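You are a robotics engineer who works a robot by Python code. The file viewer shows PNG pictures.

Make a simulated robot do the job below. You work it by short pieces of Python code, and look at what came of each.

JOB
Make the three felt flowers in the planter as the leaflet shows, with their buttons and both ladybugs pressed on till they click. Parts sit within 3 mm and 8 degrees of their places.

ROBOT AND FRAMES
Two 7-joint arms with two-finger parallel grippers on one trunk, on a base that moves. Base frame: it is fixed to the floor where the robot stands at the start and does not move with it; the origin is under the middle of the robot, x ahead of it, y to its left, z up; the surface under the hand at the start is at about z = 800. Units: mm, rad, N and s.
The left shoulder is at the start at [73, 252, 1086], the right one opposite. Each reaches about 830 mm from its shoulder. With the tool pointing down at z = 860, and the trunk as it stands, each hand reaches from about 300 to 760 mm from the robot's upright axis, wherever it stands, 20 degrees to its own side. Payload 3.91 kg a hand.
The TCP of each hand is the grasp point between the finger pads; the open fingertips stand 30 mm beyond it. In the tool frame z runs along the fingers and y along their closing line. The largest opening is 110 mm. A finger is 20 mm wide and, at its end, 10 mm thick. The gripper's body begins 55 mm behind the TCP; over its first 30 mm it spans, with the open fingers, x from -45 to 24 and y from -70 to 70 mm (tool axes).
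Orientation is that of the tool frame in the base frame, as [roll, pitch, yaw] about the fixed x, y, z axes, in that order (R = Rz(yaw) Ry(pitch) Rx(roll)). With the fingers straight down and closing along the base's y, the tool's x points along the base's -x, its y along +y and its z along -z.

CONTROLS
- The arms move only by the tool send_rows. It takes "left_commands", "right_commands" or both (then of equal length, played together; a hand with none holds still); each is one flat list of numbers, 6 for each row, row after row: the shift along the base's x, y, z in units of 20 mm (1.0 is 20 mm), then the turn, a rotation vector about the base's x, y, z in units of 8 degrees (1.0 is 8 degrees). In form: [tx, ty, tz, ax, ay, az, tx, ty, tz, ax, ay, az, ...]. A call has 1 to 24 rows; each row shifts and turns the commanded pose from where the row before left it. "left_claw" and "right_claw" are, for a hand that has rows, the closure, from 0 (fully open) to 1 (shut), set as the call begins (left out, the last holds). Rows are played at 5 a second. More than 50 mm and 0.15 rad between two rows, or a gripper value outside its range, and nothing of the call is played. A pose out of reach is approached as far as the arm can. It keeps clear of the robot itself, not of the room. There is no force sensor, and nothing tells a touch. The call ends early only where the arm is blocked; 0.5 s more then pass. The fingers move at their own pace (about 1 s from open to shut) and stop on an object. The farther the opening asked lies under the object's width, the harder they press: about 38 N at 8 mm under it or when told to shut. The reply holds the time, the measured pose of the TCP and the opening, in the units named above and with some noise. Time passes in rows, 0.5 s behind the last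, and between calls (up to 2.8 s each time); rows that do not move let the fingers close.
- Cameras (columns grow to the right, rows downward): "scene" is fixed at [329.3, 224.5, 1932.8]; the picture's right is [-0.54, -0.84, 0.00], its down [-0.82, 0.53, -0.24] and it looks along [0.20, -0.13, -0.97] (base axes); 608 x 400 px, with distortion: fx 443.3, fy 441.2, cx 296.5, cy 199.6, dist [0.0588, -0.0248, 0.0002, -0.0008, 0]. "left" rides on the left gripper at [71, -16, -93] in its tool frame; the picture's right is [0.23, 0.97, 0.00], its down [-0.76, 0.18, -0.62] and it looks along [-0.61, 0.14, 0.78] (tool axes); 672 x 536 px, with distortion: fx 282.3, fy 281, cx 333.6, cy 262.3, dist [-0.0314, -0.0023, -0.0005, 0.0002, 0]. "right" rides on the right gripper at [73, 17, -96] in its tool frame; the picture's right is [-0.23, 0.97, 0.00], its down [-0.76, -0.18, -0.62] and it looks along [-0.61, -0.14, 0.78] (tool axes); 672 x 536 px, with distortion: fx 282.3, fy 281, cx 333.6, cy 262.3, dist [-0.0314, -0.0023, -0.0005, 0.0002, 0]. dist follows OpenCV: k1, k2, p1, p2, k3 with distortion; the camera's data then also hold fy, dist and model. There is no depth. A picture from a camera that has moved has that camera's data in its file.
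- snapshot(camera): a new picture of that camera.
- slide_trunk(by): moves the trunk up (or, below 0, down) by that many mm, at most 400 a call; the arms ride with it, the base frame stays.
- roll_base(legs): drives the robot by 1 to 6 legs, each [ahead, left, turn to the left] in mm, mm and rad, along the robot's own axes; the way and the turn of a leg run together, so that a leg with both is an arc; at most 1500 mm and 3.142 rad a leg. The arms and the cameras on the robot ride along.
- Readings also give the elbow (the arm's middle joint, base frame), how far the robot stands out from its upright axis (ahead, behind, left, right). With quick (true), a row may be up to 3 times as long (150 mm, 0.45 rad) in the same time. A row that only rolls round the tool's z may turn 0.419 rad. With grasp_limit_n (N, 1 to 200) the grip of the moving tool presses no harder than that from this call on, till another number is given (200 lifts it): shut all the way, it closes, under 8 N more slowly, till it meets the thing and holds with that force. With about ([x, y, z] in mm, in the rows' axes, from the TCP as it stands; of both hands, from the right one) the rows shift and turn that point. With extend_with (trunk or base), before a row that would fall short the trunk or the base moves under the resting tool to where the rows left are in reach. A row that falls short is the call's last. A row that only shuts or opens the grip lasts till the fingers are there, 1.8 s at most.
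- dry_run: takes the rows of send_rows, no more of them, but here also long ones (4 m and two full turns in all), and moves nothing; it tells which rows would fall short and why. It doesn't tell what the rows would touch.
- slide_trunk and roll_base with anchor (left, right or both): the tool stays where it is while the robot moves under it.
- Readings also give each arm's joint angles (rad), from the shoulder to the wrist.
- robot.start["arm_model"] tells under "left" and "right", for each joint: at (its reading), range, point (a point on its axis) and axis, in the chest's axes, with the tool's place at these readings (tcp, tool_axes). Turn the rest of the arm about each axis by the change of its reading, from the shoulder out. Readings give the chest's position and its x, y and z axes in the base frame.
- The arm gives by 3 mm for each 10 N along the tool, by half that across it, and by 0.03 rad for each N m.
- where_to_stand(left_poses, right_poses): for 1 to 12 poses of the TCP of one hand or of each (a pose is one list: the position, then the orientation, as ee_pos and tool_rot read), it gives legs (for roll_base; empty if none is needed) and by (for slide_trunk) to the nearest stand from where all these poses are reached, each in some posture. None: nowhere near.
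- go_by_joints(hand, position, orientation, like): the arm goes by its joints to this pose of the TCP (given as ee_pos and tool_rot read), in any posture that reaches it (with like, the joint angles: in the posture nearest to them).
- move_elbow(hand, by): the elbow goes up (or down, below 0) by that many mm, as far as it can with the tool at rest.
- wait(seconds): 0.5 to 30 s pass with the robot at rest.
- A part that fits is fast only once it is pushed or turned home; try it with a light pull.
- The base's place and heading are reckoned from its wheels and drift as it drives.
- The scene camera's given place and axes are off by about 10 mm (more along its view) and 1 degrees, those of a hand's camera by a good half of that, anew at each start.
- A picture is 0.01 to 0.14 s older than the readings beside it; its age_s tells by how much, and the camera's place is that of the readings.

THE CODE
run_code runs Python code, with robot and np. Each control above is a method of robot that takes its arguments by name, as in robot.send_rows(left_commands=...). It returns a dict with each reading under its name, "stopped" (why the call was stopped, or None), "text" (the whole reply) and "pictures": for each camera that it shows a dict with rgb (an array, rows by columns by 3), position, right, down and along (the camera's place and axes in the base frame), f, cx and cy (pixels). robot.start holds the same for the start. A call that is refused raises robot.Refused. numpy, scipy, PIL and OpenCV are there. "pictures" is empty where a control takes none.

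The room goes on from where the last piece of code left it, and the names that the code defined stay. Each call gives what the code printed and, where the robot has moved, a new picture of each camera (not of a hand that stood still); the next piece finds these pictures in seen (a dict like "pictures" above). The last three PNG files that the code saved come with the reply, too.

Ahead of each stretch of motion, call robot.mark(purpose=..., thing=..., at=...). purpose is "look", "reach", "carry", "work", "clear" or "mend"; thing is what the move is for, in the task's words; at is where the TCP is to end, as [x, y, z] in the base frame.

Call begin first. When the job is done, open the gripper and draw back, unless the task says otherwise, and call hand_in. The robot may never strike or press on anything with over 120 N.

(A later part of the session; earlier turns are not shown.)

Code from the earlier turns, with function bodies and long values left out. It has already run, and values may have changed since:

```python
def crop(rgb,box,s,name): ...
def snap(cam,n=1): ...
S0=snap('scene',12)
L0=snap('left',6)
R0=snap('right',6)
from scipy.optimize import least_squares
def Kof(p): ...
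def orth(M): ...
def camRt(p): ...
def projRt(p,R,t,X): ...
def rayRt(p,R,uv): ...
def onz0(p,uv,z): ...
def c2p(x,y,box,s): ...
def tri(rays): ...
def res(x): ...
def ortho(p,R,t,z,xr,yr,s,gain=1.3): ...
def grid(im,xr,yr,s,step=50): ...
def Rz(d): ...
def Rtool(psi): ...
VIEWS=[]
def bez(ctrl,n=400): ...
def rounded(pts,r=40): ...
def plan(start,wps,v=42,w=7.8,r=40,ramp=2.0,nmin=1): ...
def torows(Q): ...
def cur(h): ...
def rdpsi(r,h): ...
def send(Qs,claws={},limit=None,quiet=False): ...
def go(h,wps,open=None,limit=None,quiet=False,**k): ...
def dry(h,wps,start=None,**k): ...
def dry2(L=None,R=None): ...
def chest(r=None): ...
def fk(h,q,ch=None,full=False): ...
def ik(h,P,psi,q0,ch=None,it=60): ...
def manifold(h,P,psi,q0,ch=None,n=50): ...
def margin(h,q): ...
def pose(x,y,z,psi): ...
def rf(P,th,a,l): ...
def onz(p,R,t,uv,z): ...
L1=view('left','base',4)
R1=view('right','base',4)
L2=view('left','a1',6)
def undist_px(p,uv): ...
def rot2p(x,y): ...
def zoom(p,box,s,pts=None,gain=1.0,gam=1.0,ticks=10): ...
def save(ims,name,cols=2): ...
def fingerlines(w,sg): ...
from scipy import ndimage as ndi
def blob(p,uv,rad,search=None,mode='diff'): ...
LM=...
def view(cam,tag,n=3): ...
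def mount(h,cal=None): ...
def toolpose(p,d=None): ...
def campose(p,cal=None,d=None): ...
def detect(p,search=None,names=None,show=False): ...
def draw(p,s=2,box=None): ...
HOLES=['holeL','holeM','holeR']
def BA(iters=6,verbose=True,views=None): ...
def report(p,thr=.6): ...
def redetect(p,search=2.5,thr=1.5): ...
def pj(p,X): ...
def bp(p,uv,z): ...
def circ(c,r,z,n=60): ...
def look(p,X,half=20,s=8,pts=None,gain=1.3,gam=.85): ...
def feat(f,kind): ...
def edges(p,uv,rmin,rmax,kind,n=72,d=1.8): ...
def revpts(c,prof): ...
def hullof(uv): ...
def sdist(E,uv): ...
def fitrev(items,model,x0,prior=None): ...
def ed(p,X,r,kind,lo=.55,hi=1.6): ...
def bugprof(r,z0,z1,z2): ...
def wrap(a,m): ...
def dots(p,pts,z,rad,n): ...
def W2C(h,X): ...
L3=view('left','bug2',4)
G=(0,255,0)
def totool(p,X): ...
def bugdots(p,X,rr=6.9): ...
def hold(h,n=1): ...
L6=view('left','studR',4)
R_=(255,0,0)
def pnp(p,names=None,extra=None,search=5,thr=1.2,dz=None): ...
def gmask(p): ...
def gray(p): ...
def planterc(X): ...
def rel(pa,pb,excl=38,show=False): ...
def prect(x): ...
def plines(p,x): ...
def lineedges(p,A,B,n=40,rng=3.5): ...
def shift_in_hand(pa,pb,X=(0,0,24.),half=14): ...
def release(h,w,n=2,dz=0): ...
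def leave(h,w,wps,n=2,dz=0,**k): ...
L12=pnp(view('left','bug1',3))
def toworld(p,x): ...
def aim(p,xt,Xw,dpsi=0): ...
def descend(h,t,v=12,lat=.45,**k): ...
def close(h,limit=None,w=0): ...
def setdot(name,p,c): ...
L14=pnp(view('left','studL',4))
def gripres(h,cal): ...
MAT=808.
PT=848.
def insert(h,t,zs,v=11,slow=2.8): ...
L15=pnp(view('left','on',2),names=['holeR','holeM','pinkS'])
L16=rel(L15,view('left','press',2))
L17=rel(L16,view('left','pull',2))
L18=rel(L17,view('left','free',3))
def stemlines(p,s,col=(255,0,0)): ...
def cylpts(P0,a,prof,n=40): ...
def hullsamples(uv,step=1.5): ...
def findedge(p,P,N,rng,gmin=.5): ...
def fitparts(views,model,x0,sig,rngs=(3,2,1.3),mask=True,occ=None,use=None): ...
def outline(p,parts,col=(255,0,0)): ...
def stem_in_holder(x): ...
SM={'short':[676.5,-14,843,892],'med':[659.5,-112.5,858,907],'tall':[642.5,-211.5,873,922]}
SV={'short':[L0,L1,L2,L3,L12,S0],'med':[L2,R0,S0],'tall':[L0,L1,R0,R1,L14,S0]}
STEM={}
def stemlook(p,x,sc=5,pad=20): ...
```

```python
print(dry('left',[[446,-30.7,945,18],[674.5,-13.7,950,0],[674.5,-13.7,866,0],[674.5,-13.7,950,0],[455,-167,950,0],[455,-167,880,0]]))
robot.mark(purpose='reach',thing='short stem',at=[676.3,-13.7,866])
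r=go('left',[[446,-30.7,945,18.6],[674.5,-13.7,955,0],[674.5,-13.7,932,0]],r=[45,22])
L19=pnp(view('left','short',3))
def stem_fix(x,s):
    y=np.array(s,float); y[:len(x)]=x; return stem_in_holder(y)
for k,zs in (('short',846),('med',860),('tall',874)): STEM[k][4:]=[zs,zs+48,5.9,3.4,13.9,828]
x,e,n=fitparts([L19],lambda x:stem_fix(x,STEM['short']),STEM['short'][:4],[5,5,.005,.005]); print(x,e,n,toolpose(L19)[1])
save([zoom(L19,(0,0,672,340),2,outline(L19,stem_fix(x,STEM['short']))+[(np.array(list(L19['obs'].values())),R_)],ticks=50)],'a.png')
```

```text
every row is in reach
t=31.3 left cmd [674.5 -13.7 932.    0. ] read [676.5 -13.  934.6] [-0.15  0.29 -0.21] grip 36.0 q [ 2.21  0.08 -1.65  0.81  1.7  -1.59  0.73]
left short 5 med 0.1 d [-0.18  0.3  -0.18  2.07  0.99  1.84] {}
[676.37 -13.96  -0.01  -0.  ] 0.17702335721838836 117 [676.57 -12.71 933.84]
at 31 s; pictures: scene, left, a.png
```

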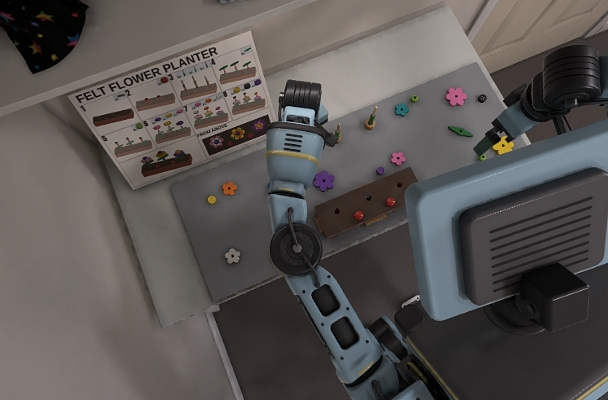

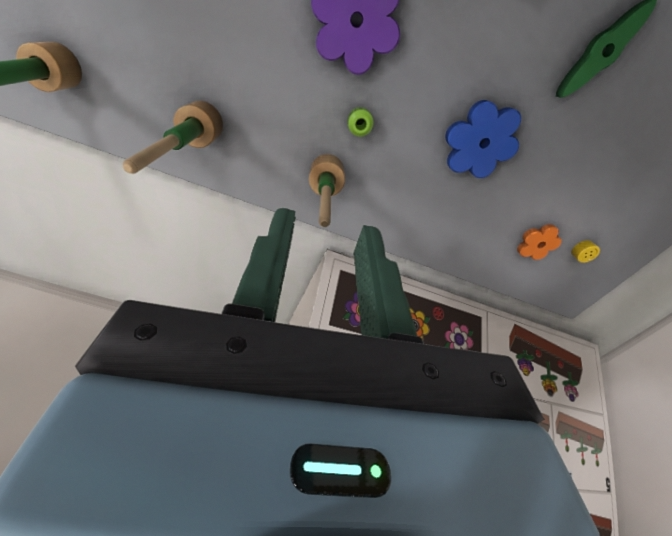

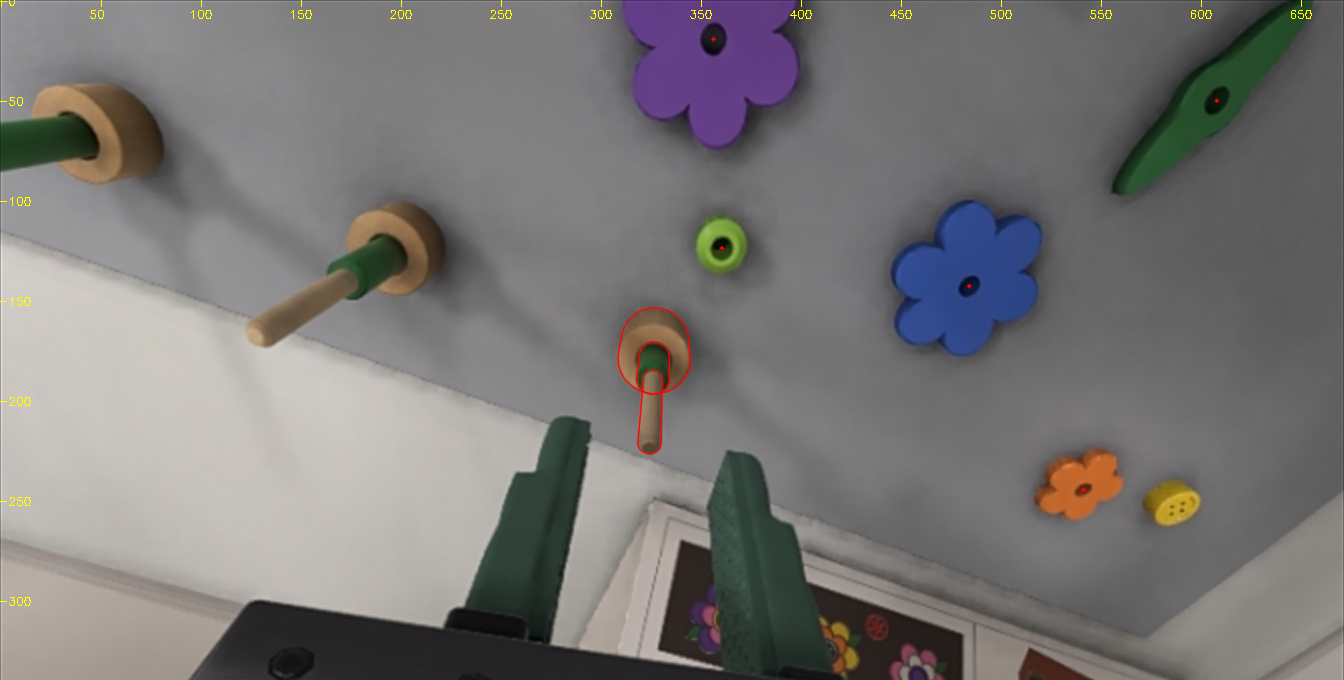

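```python
L19['wc']=.6
t=aim(L19,[0,0,30],[676.2,-13.9,835.5]); descend('left',t,v=20,quiet=False)
L20=pnp(view('left','shortg',2)); print(toworld(L20,[0,0,30]))
def stem_only(P0,a,zs_rel,lo):
    return [cylpts(P0,a,[(5.9,lo),(5.9,zs_rel)]),cylpts(P0,a,[(3.4,zs_rel),(3.4,zs_rel+46.8),(2.2,zs_rel+48)])]
x,e,n=fitparts([L20],lambda x:stem_fix(x,STEM['short']),STEM['short'][:4],[5,5,.005,.005]); print(x,e,n,totool(L20,[x[0],x[1],840]))
save([zoom(L20,(0,0,672,340),2,outline(L20,stem_fix(x,STEM['short']))+[(np.array(list(L20['obs'].values())),R_)],ticks=50)],'a.png')
```

```text
t=32.5 left cmd [674.29 -14.79 863.66   0.  ] read [674.5 -13.4 864.3] [-0.03  0.17 -0.09] grip 36.0 q [ 2.11  0.08 -1.71  0.83  1.67 -1.47  0.74]
left shortg 3 med 0.06 d [-0.02  0.15 -0.09  1.41  0.64  0.91] {}
[675.62 -14.17 834.57]
[676.18 -13.84  -0.02  -0.  ] 0.10498929983327088 169 [-0.54  0.33 24.57]
at 33 s; pictures: scene, left, a.png
```

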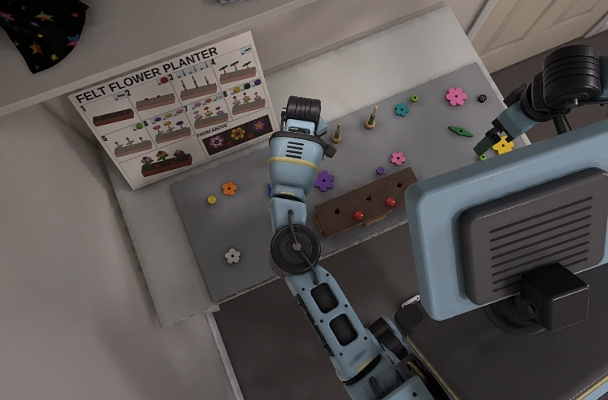

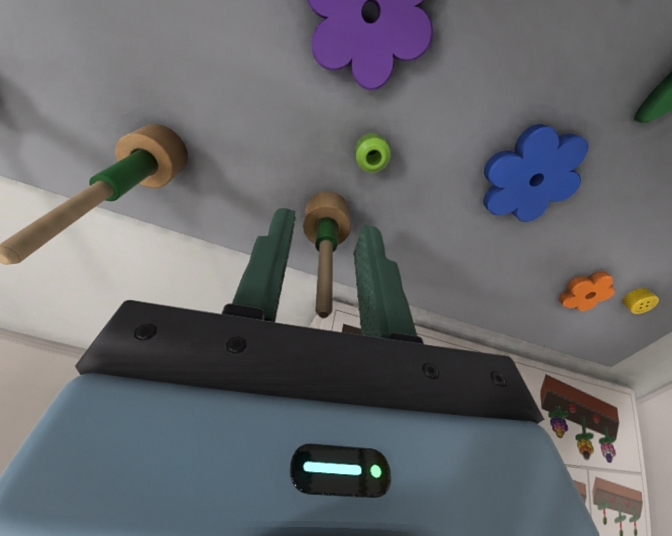

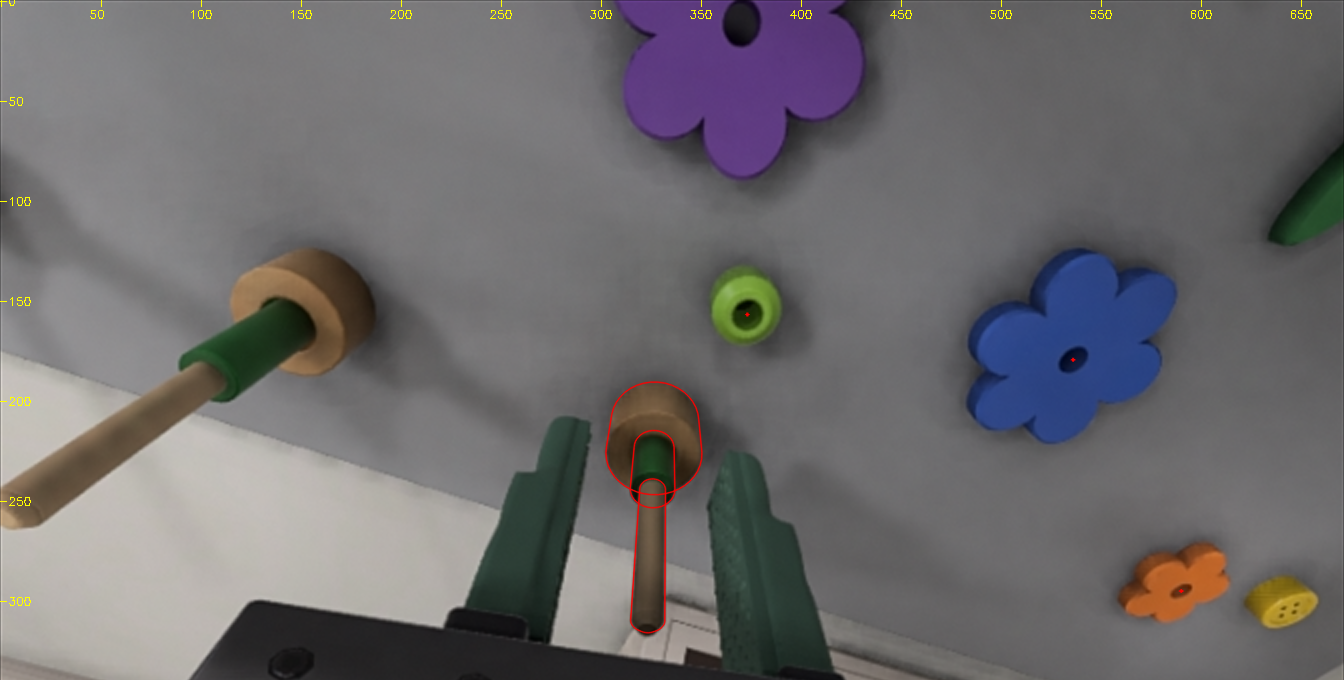

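```python
close('left')
L21=pnp(view('left','shortheld',2)); zsh=totool(L21,[676.2,-13.9,846])[2]; print('shoulder in tool z',zsh)
robot.mark(purpose='carry',thing='short stem',at=[455.7,-167.4,882])
c=cur('left')
print(dry('left',[[c[0],c[1],945,0],[454.5,-167.4,945,0],[454.5,-167.4,880,0]]))
Q1=np.array([c+[0,0,dz,0] for dz in (0,5,14,26)])
Q=np.vstack([Q1,plan(Q1[-1],[[c[0],c[1],950,0],[454.5,-167.4,950,0],[454.5,-167.4,928,0]],r=[45,22],ramp=1.5)[1:]])
r=send({'left':Q})
L22=pnp(view('left','holeR',4))
save([draw(L22),zoom(L22,(280,160,380,330),5,gain=1.5)],'a.png',1)
```

```text
t=33.3 left cmd [674.29 -14.79 863.66   0.  ] read [674.5 -13.5 864.4] [-0.03  0.17 -0.09] grip 10.5 q [ 2.11  0.08 -1.71  0.83  1.67 -1.47  0.74]
left shortheld 4 med 0.29 d [ 0.03  0.09 -0.    1.61  0.68 -1.41] {}
shoulder in tool z 16.253409667883563
every row is in reach
t=36.4 left cmd [ 454.5 -167.4  928.     0. ] read [ 452.2 -167.5  927.8] [-0.03  0.    0.03] grip 10.5 q [ 2.26 -0.01 -1.65  1.58  1.73 -1.49  1.57]
left holeR 10 med 0.25 d [-0.14 -0.06 -0.02 -1.6  -0.18 -0.83] {'holeM': [0.0, 0.6]}
at 36 s; pictures: scene, left, a.png
```

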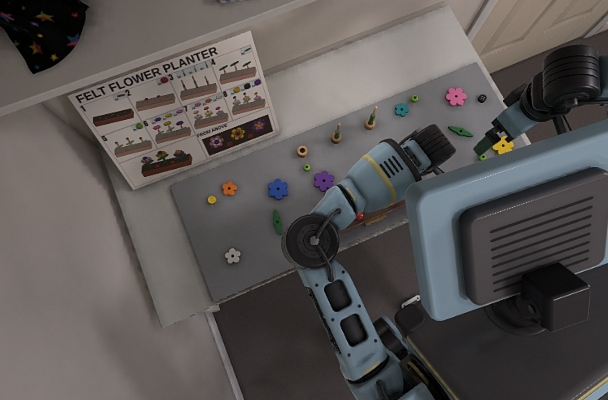

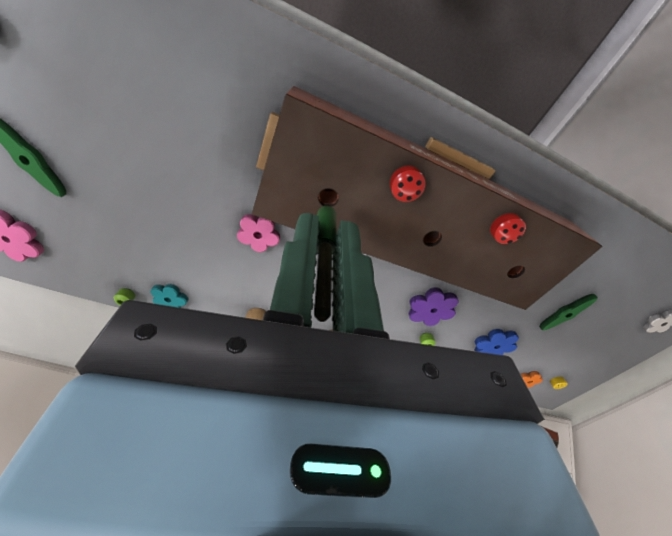

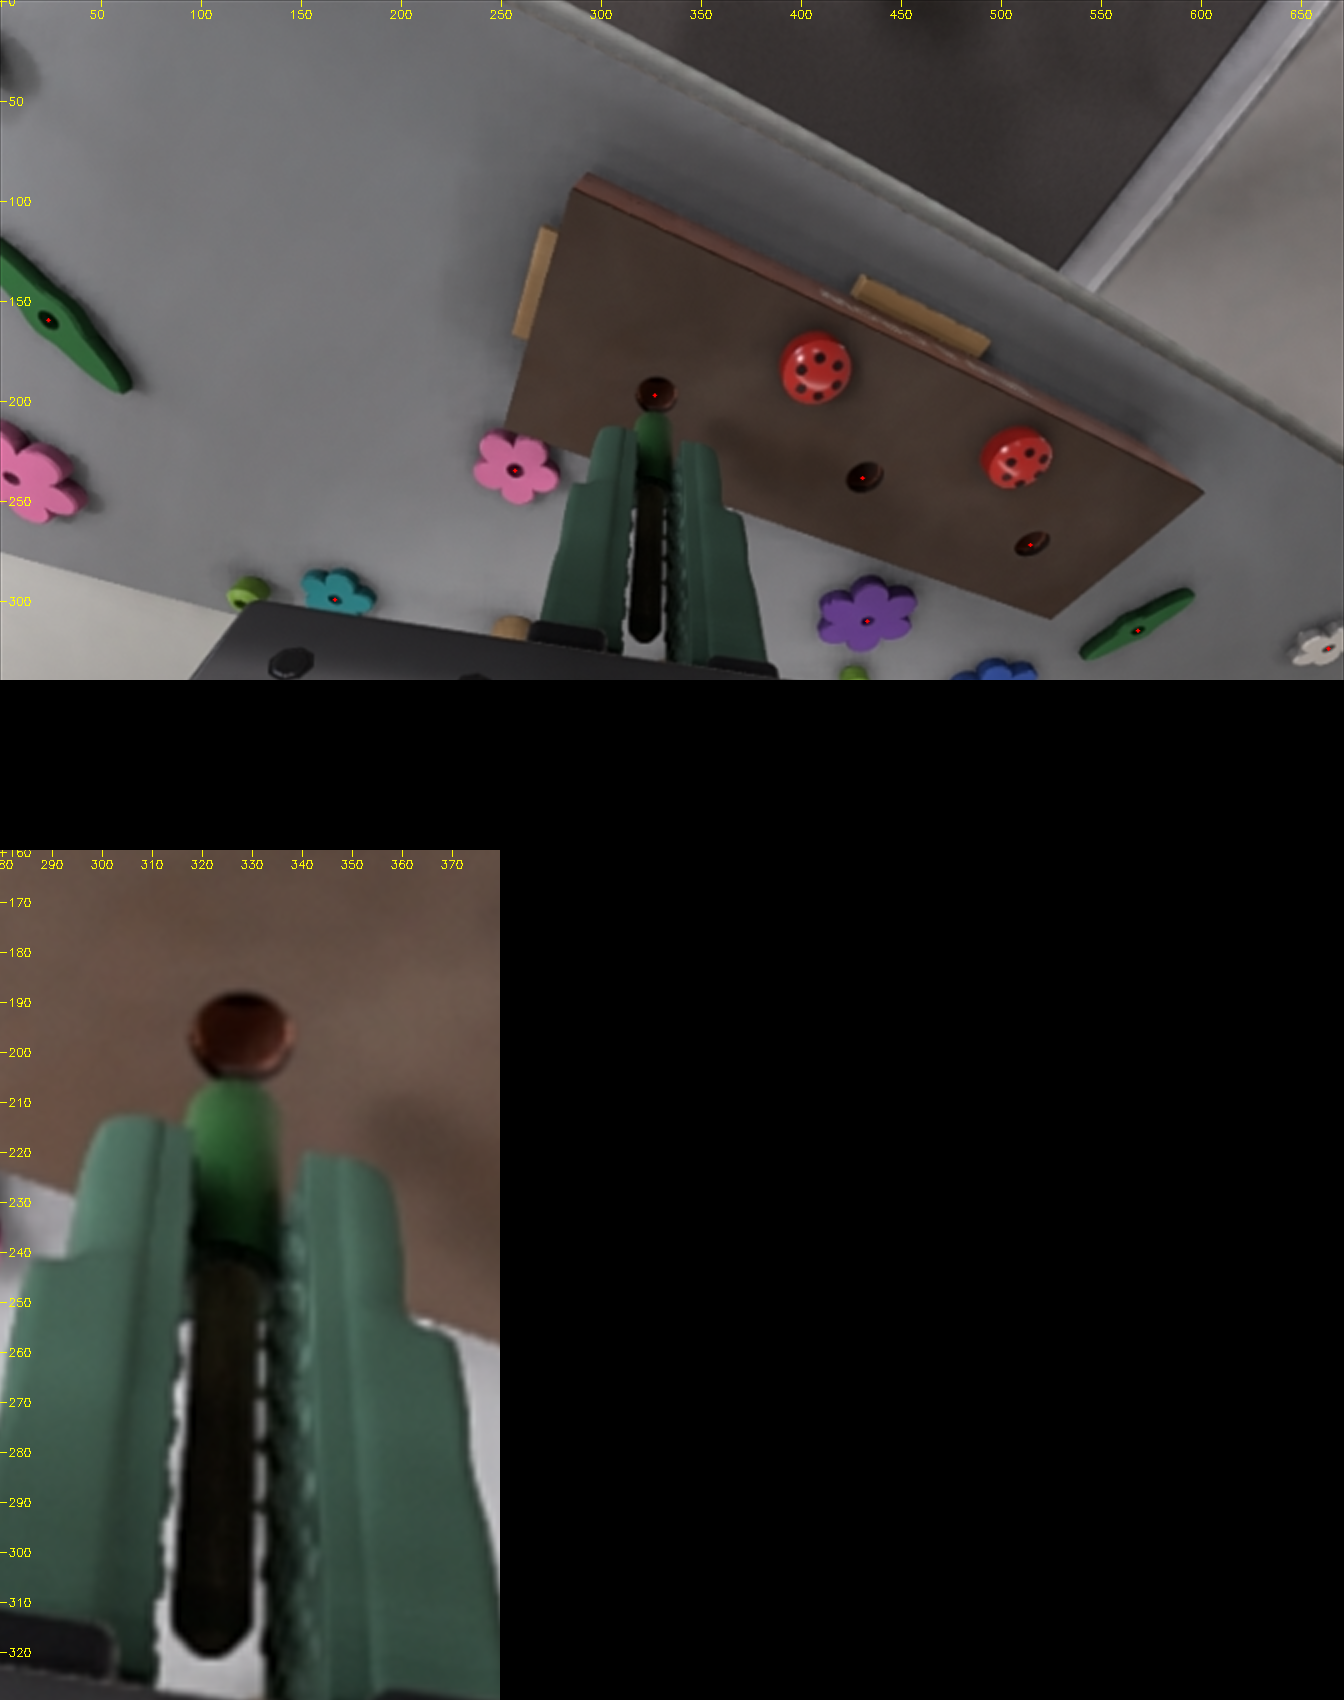

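```python
L21['obs']={}
for p in (L20,L22): p['wc']=.4
L22['obs']={k:v for k,v in L22['obs'].items() if k not in ('teal','holeR')}
BA(3,1)
for p in (L19,L20,L22): report(p)
def stem_h2(x):
    a=[x[2],x[3],1]; P0=[x[0],x[1],816]
    return [cylpts(P0,a,[(x[6],8),(x[6],x[4]-816)]),cylpts(P0,a,[(x[7],x[4]-816),(x[7],x[5]-816-x[10]),(x[7]-x[11],x[5]-816)]),cylpts([x[0],x[1],MAT],[0,0,1],[(x[8],0),(x[8],x[9]-MAT)])]
x,e,n=fitparts([L2,L19,L20,R0],stem_h2,np.r_[STEM['med'],2,1.3],[5,5,.02,.02,5,5,.5,.5,2,3,1,1]); print('med',x,x[2:4]*57.3,e,n); xm=x
x,e,n=fitparts([L2,L19,L20,L3,L12,L1],stem_h2,np.r_[STEM['short'],2,1.3],[5,5,.02,.02,5,5,.5,.5,2,3,1,1]); print('short',x,x[2:4]*57.3,e,n); xs=x
HC={}
for k,vs in (('holeR',[L6,L14,L15,L18,L22,L1]),('holeM',[L14,L15,L18,L22,L1,R1]),('holeL',[L6,L18,L22,L1,L0,R1])):
    x,e,n=fitparts(vs,lambda x:[circ(x,x[3],x[2])],[LM[k][0],LM[k][1],PT,7.2],[3,3,.2,1],rngs=(2,1.2),mask=False); HC[k]=x; print(k,x,e,n)
save([look(L20,[xm[0],xm[1],905],20,12,outline(L20,stem_h2(xm))),look(L19,[xm[0],xm[1],905],20,12,outline(L19,stem_h2(xm))),look(L22,HC['holeR'][:3],20,12,[(pj(L22,circ(HC['holeR'],HC['holeR'][3],HC['holeR'][2])),G,1)],2)]+[look(L18,HC[k][:3],20,12,[(pj(L18,circ(HC[k],HC[k][3],HC[k][2])),G,1)],2) for k in HC],'a.png',3)
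```

```text
cost 105.4 nobs 118
left [ -0.09  -0.11  -0.21  13.23   0.06 -10.93] +- [0.04 0.08 0.05 0.22 0.14 0.18]
right [-0.42 -0.06 -0.12 -6.48  0.3   3.25] +- [0.04 0.09 0.05 0.21 0.14 0.17]
scene [ 0.02 -0.43 -0.16  4.51 -4.77 10.29] +- [0.16 0.21 0.07 4.25 3.22 2.1 ]
g [  9.71  22.87 -63.74  25.32  46.13] odo [-0.71  0.42 -0.  ] off [-0.05  0.01 -0.08  1.19  0.37  0.62] [ 0.   -0.01 -0.    0.61  0.1  -0.04]
left short 5 med 0.07 d [-0.13  0.27 -0.18  1.8   0.99  1.68] {}
left shortg 3 med 0.04 d [-0.02  0.15 -0.09  1.15  0.66  1.01] {}
left holeR 8 med 0.21 d [-0.11 -0.04 -0.02 -1.72 -0.14 -0.75] {}
med [ 659.31 -112.04    0.     -0.    859.42  908.75    5.84    3.41   13.87  827.36    3.12    1.89] [ 0.11 -0.24] 0.20102214219323855 701
short [676.12 -13.79   0.    -0.   845.71 893.18   5.84   3.43  13.89 827.65   1.99   0.85] [ 0.11 -0.1 ] 0.11318282052364825 820
holeR [ 455.19 -166.67  847.97    7.26] 0.12996865351860976 312
holeM [470.14 -79.96 847.71   7.23] 0.1258517126329366 231
holeL [485.03   6.82 847.61   7.16] 0.12261396956921544 175
at 36 s; pictures: a.png
```

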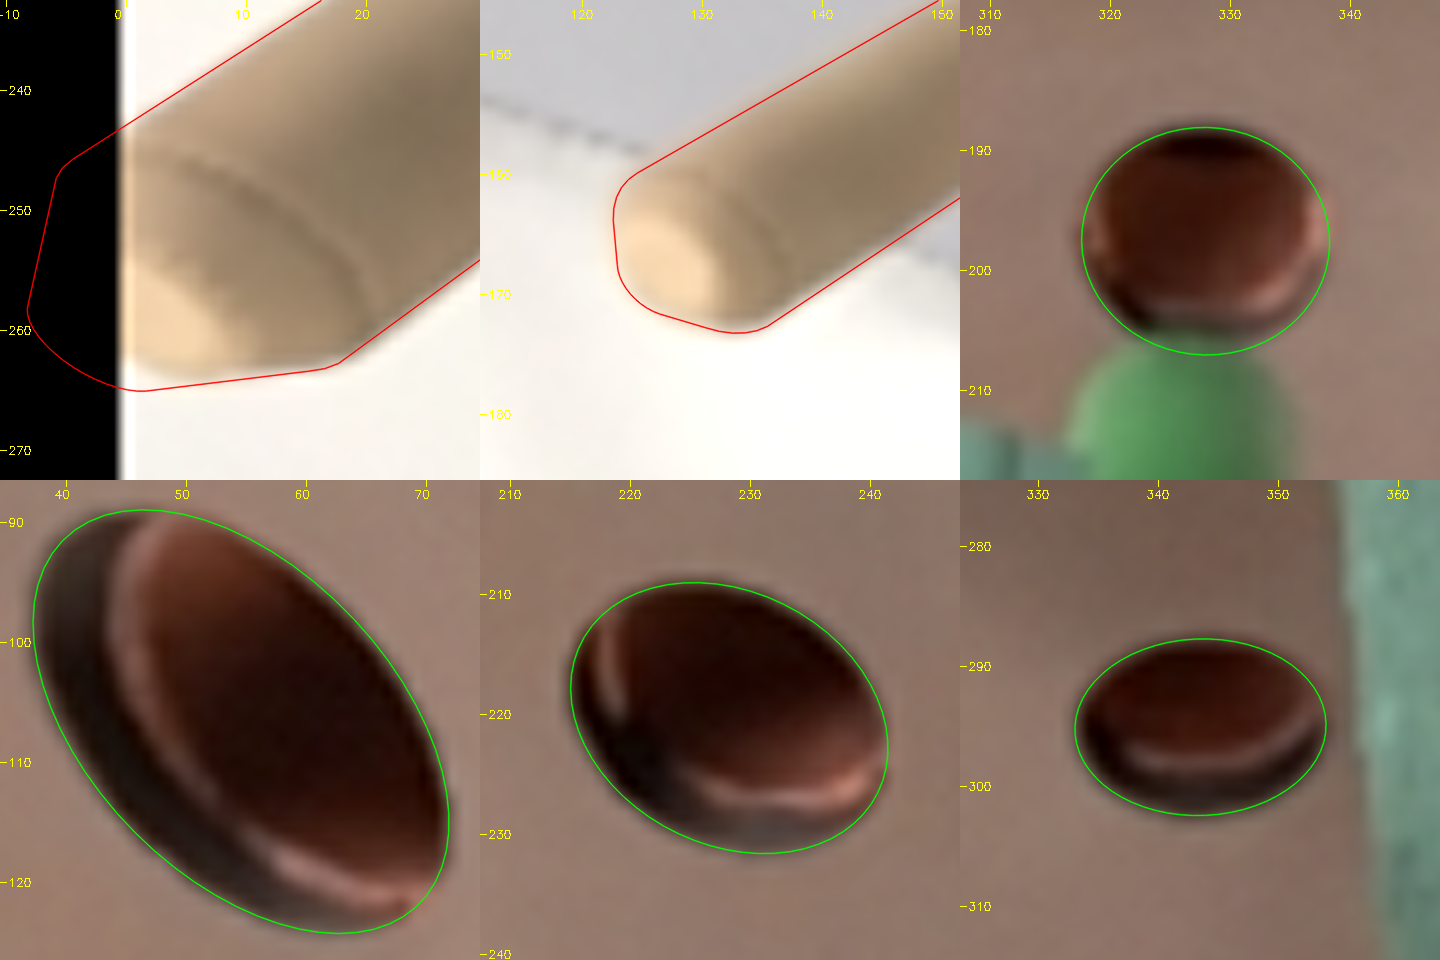

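```python
for k in HOLES: print(k,LM[k],HC[k])
zsh=toolpose(L20)[1][2]-845.7; print(zsh)
def held_stem(p,zsh):
    Rt,tt=toolpose(p)
    def m(x):
        P0=np.array([x[0],x[1],zsh]); a=np.array([x[2],x[3],-1.])
        parts=[cylpts(P0,a,[(4.6,-x[4]),(5.9,-x[4]+1.4),(5.9,-(31-zsh))]),cylpts(P0,a,[(3.45,6),(3.45,45),(2.1,48)])]
        return [X@Rt.T+tt for X in parts]
    return m
def fit_held_stem(p,zsh,length,x0=(0,0),sl=3):
    m=held_stem(p,zsh); x=np.array([x0[0],x0[1],0,0,length]); x_0=x.copy(); sig=np.array([1.5,.3,.02,.005,sl])
    for rng in (2.5,1.5,1.2):
        data=[]
        for k,X in enumerate(m(x)):
            uv=pj(p,X); P,N=hullsamples(uv,1.)
            ok=P[:,1]<uv[:,1].min()+(.45*np.ptp(uv[:,1])) if k==0 else P[:,1]>uv[:,1].min()+.35*np.ptp(uv[:,1])
            E,o=findedge(p,P[ok],N[ok],rng,.3); data.append((k,E[o]))
        s=least_squares(lambda x:np.concatenate([sdist(E,pj(p,m(x)[k])) for k,E in data]+[(x-x_0)/sig*.6]),x,loss='cauchy',f_scale=.35,x_scale=np.minimum(sig,1)); x=s.x
    foot=np.array([x[0],x[1],zsh])-np.array([x[2],x[3],-1.])*x[4]
    return x,foot,outline(p,m(x))
x,foot,ol=fit_held_stem(L22,zsh,37,(-.5,0)); print(x,x[2:4]*57.3,foot,toworld(L22,foot))
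save([zoom(L22,(290,180,370,330),7,ol,2,.8),zoom(L21,(290,180,370,330),7,None,2,.8),zoom(L20,(290,180,370,330),7,None,2,.8)],'a.png',3)
```

```text
holeL [485.28   6.34 847.46] [485.03   6.82 847.61   7.16]
holeM [470.34 -80.62 847.11] [470.14 -79.96 847.71   7.23]
holeR [ 455.56 -167.26  847.1 ] [ 455.19 -166.67  847.97    7.26]
18.972720170408024
[-2.67  0.11 -0.01  0.   38.13] [-0.77  0.04] [-2.16  0.08 57.11] [ 454.98 -167.57  870.15]
at 36 s; pictures: a.png
```

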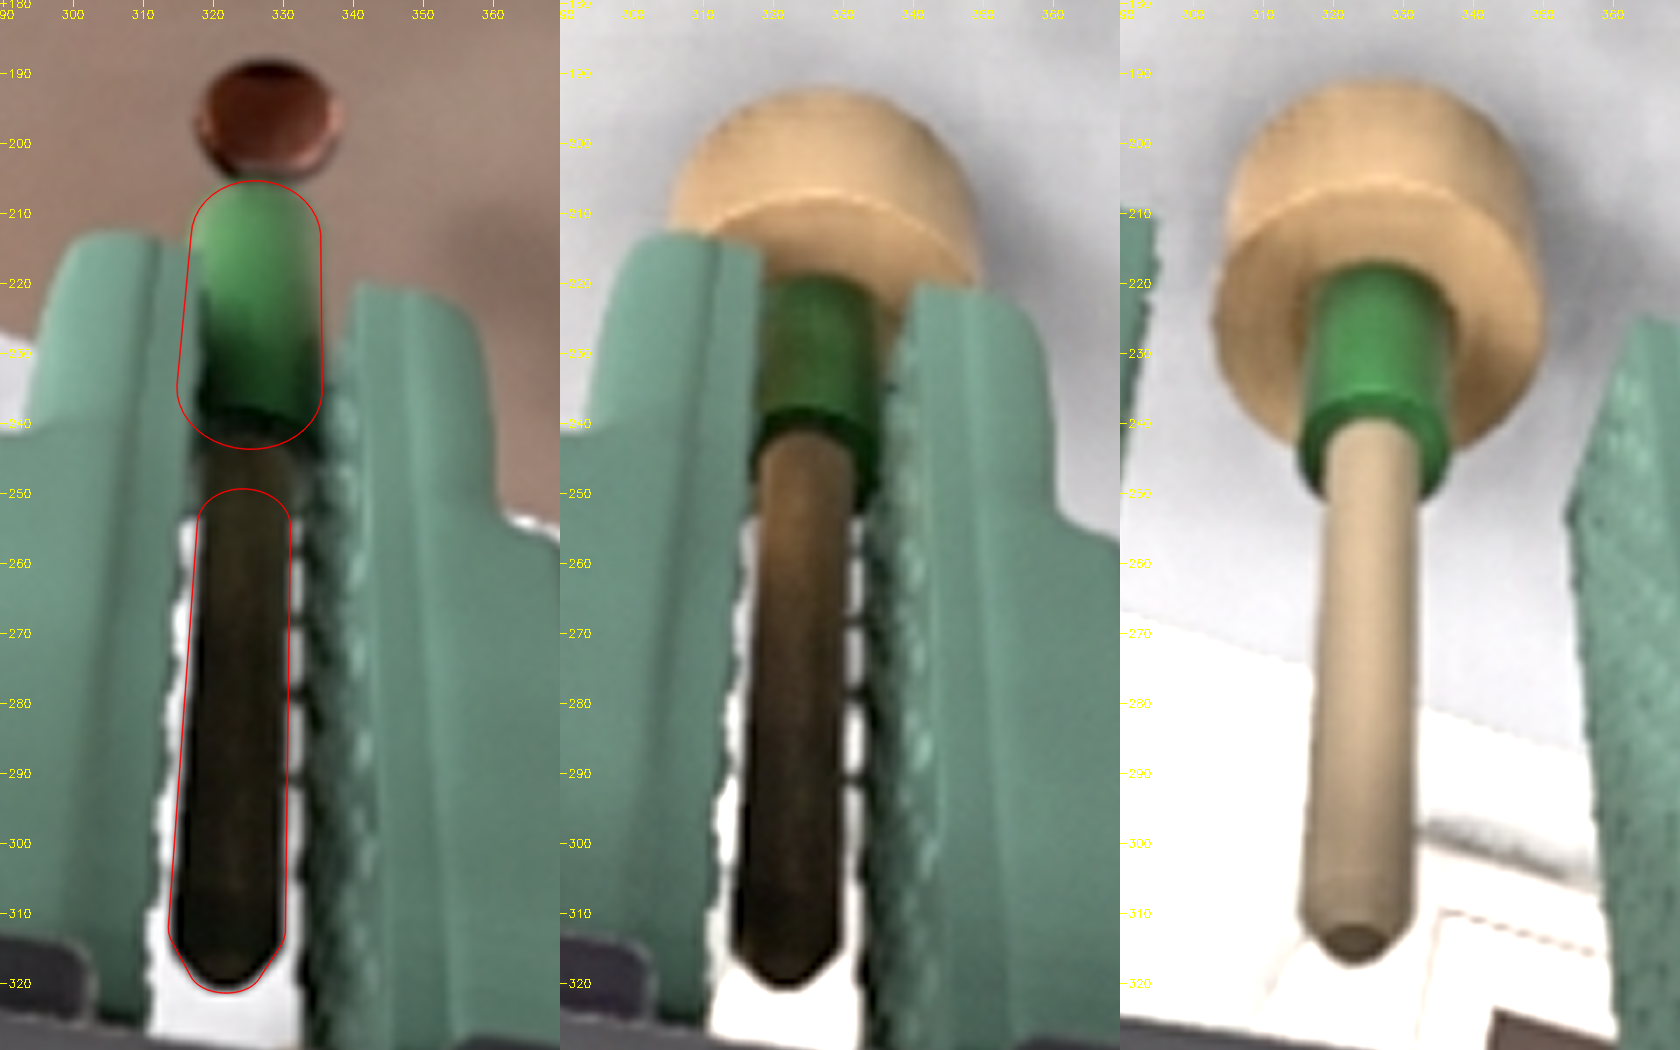

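```python
L23=view('left','holeR2',4); print(L23['age_s'],L22['age_s'],L20['age_s'],L21['age_s'],L22['position'],L23['position'],L20['position'],L21['position'])
rel(L22,L23)
q=dict(L21); rel(L20,q)
print({k:(uv-L20['obs'][k]) for k,uv in detect(L21,3).items() if k in L20['obs']})
```

```text
0.129 0.129 0.13 0.133 [ 381.4 -183.3 1020.1] [ 381.4 -183.3 1020.1] [604.  -29.9 956. ] [604.  -30.  956.1]
rel: n 67 med px 0.01 move [ 0.   -0.    0.01] rot [-0.  0.  0.] tcp [ 452.79 -167.54  927.26] minus cmd [-1.71 -0.14 -0.74]
rel: n 79 med px 0.12 move [-0.06 -0.2  -2.08] rot [ 0.06  0.04 -0.01] tcp [675.37 -14.33 862.59] minus cmd [ 1.08  0.46 -1.07]
{'orange': array([1.65, 1.79]), 'beadL': array([0.57, 1.46]), 'blue': array([2.15, 1.57])}
at 36 s; pictures: none, as the robot has not moved
```

```python
VIEWS[:]=[p for p in VIEWS if p is not L23]
zsh=862.6-845.7
x,foot,ol=fit_held_stem(L22,zsh,37,(-.5,0)); print(x,x[2:4]*57.3,foot,toworld(L22,foot))
x,foot,ol=fit_held_stem(L22,zsh,38,(-.5,0),.01); print(x,x[2:4]*57.3,foot,toworld(L22,foot))
x,foot,ol=fit_held_stem(L22,zsh,35,(-.5,0),.01); print(x,x[2:4]*57.3,foot,toworld(L22,foot))
q['d']=q['d']; print(totool(q,[676.12,-13.79,845.7]),totool(q,[676.05,-13.75,809]))
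```

```text
[-1.02 -0.2   0.   -0.   38.09] [ 0.27 -0.1 ] [-1.2  -0.13 54.99] [ 454.02 -167.78  872.27]
[-0.99 -0.2   0.   -0.   38.  ] [ 0.23 -0.1 ] [-1.14 -0.14 54.9 ] [ 453.97 -167.78  872.36]
[-0.14 -0.36 -0.01  0.   35.  ] [-0.84  0.08] [ 0.38 -0.4  51.9 ] [ 452.44 -168.04  875.36]
[-0.8   0.53 16.89] [-0.85  0.54 53.59]
at 36 s; pictures: none, as the robot has not moved
```

```python
_send=send
def send(Qs,claws={},limit=None,quiet=False,dwell=1):
    Qs={h:(np.vstack([Q]+[Q[-1:]]*dwell) if np.abs(Q[-1]-Q[-2]).max()>.05 else Q) for h,Q in Qs.items()}
    return _send(Qs,claws,limit,quiet)
def snap(cam,n=1):
    ps=[robot.snapshot(camera=cam)['pictures'][cam] for i in range(n+2)][2:]
    p=dict(ps[-1]); p['f32']=np.mean([q['rgb'].astype(float) for q in ps],0); p['rgb']=np.clip(p['f32']+.5,0,255).astype(np.uint8); return p
foot=np.array([-1.0,0,54.9])
t=aim(L22,foot,[455.2,-166.7,PT+2.5]); descend('left',t,v=10)
L24=pnp(view('left','mouth',3),names=['holeM','holeL','pinkS','leafR1','purple','leafL']); print(toworld(L24,foot),bugdots(L24,[431.25,-118.2,859.2]))
save([zoom(L24,(290,180,370,260),9,[(pj(L24,circ(HC['holeR'],7.25,PT)),R_,1)],2,.8)],'a.png',3)
```

```text
t=37.4 left cmd [ 455.88 -166.46  906.14    0.  ] read [ 456.7 -164.9  906. ] [0.03 0.   0.03] grip 10.5 q [ 2.23 -0.01 -1.69  1.57  1.7  -1.45  1.56]
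left mouth 5 med 0.22 d [-0.03 -0.05 -0.02  0.63  0.64 -0.32] {}
[ 457.56 -165.85  850.93] (array([ 431.37, -117.97,  859.2 ]), np.float64(20.339824222969266), array([7.75, 7.56, 6.65, 7.06, 7.04, 6.66]))
at 37 s; pictures: scene, left, a.png
```

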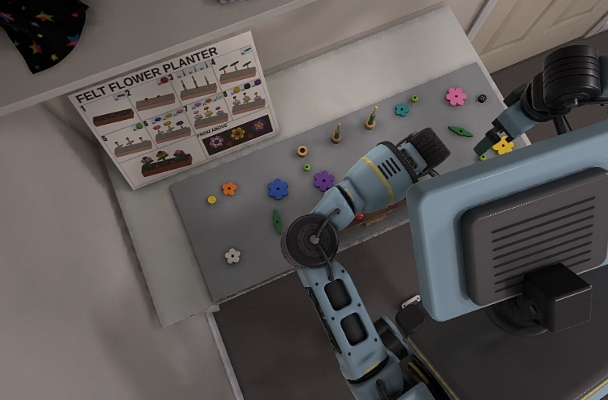

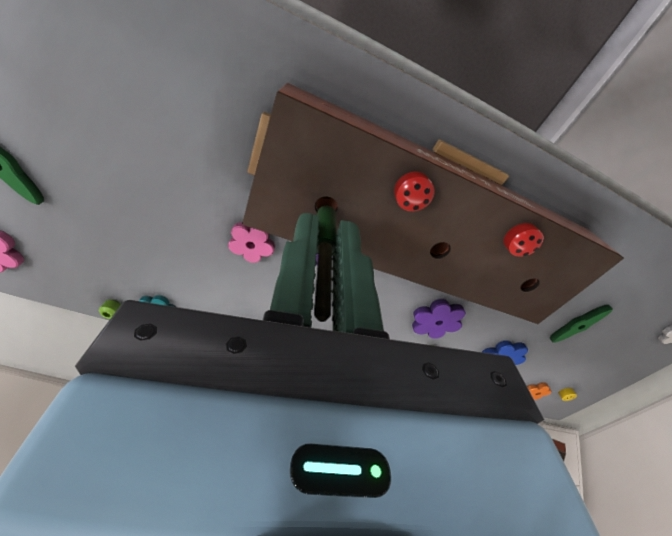

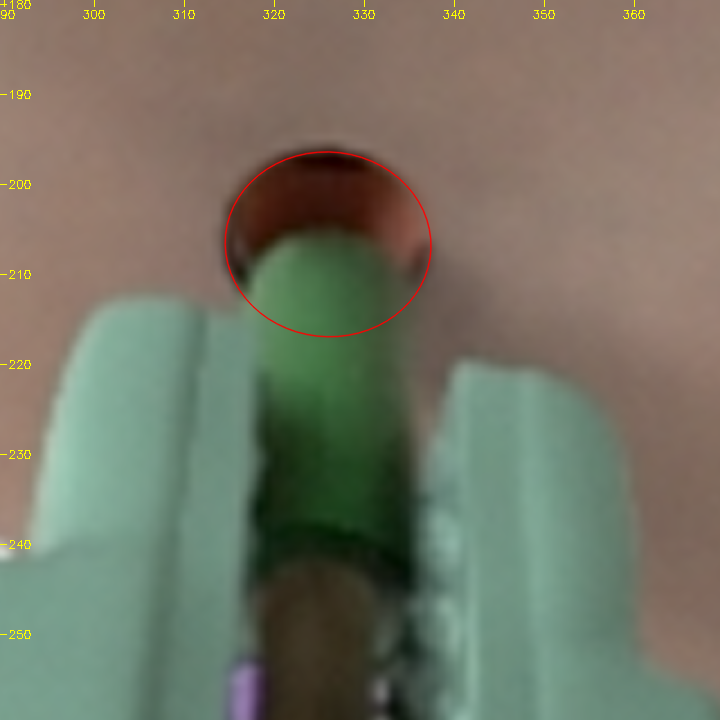

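```python
c=cur('left'); a=c+[-2.1,-.8,0,0]
r=send({'left':np.array([c,a+[0,0,-.3,0],a+[0,0,-1.2,0],a+[0,0,-3.5,0],a+[0,0,-6,0],a+[0,0,-9,0]])})
L25=pnp(view('left','in',2),names=['holeM','holeL','pinkS','leafR1','purple','leafL']); print(toworld(L25,foot))
save([zoom(L25,(290,180,370,330),5,[(pj(L25,circ(HC['holeR'],7.25,PT)),R_,1)],2,.8)],'a.png',3)
```

```text
t=38.8 left cmd [ 453.78 -167.26  897.14    0.  ] read [ 452.9 -167.6  898.3] [0.03 0.   0.03] grip 10.5 q [ 2.22 -0.01 -1.7   1.57  1.69 -1.45  1.57]
left in 5 med 0.16 d [-0.02 -0.06 -0.02  0.23 -0.63  0.81] {}
[ 455.06 -167.91  843.06]
at 39 s; pictures: scene, left, a.png
```

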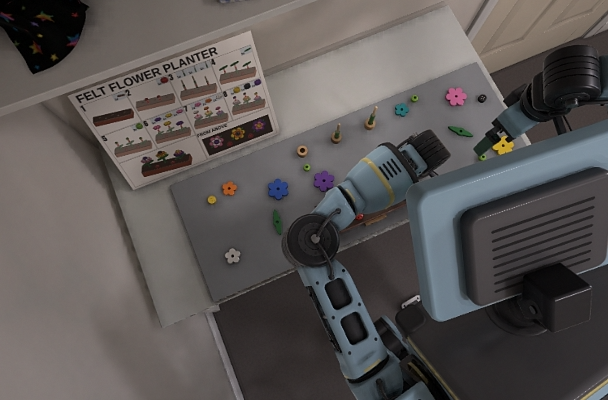

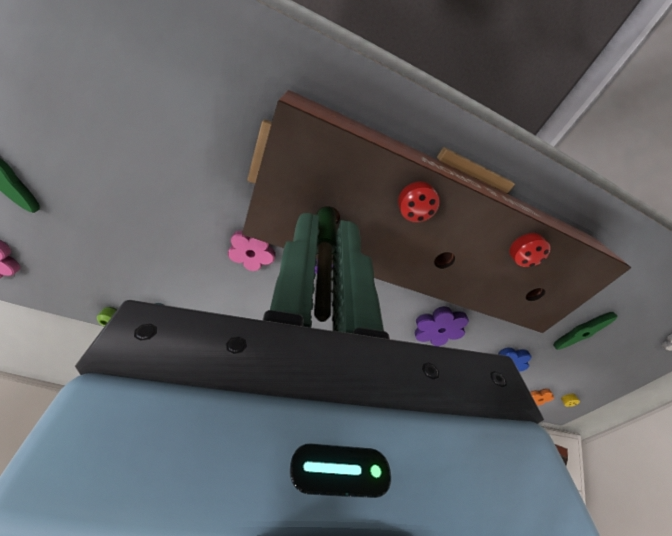

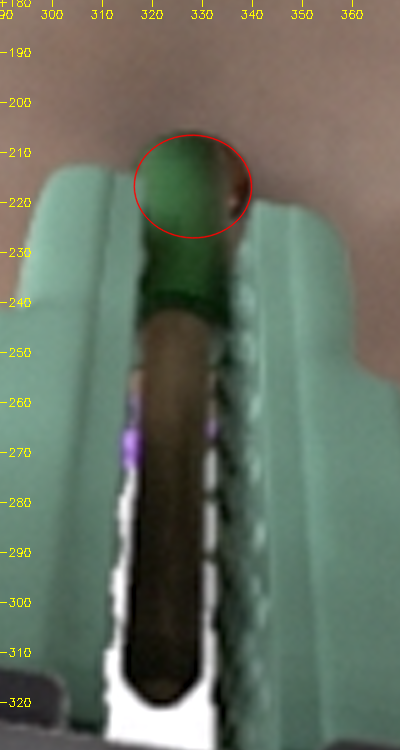

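```python
c=cur('left'); a=c+[.1,.7,0,0]
r=send({'left':np.array([c]+[a+[0,0,dz,0] for dz in (-3,-7,-11,-14.5,-17.2)])})
L26=pnp(view('left','down',2),names=['holeM','holeL','pinkS','leafR1','purple','leafL']); print(toworld(L26,foot),shift_in_hand(L22,L26,(0,0,-27),8))
```

```text
t=40.2 left cmd [ 453.88 -166.56  879.94    0.  ] read [ 454.  -166.5  880.7] [0.03 0.   0.03] grip 10.5 q [ 2.19 -0.01 -1.72  1.58  1.66 -1.42  1.58]
left down 4 med 0.2 d [-0.02 -0.06  0.05  0.68 -0.15  0.04] {}
[ 455.62 -166.73  825.08] [ 0.06 -0.17]
at 40 s; pictures: scene, left
```

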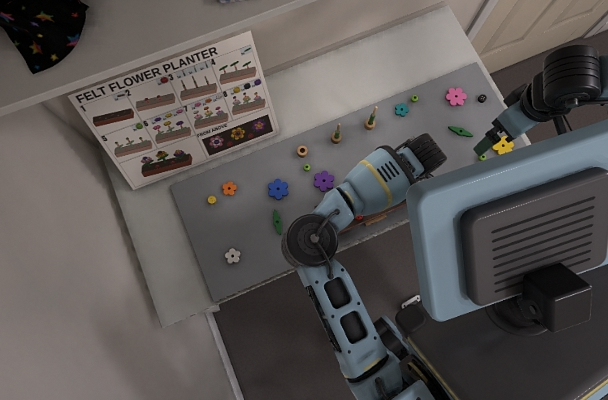

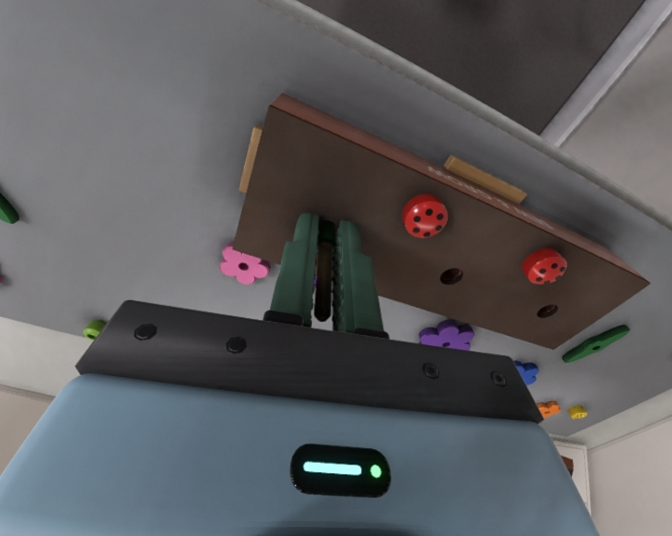

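```python
robot.mark(purpose='clear',thing='short stem',at=[454,-166.6,950])
r=send({'left':hold('left',2)},{'left':40})
L27=pnp(view('left','free',3),names=['holeM','holeL','pinkS','leafR1','leafL'])
def stem_placed(x,hc):
    # x: tilt x,y, shoulder z
    a=[x[0],x[1],1]; P0=np.array([hc[0],hc[1],838.]); 
    if len(x)>3: P0[:2]+=x[3:5]
    h=x[2]-838
    return [cylpts(P0,a,[(5.9,10),(5.9,h)]),cylpts(P0,a,[(3.45,h),(3.45,h+45),(2.1,h+48)])]
for z in (863,861,858):
    x,e,n=fitparts([L27],lambda x:stem_placed(x,HC['holeR']),[0,0,z],[.015,.015,5]); print(x,x[:2]*57.3,e,n)
save([zoom(L27,(290,190,370,330),7,outline(L27,stem_placed(x,HC['holeR'])),1.6,.8),zoom(L27,(290,190,370,330),7,None,1.6,.8),zoom(L26,(290,190,370,330),7,None,2,.8)],'a.png',3)
```

```text
t=40.9 left cmd [ 453.88 -166.56  879.94    0.  ] read [ 454.  -166.5  880.6] [0.03 0.   0.03] grip 39.4 q [ 2.19 -0.01 -1.72  1.58  1.66 -1.42  1.58]
left free 3 med 0.09 d [-0.    0.   -0.04  0.16 -0.6  -0.05] {}
[ -0.01  -0.01 860.25] [-0.69 -0.66] 0.19979475750500342 77
[ -0.01  -0.01 860.25] [-0.62 -0.64] 0.19668159660437823 78
[ -0.01  -0.01 860.12] [-0.46 -0.61] 0.1870705905758996 75
at 41 s; pictures: scene, left, a.png
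```

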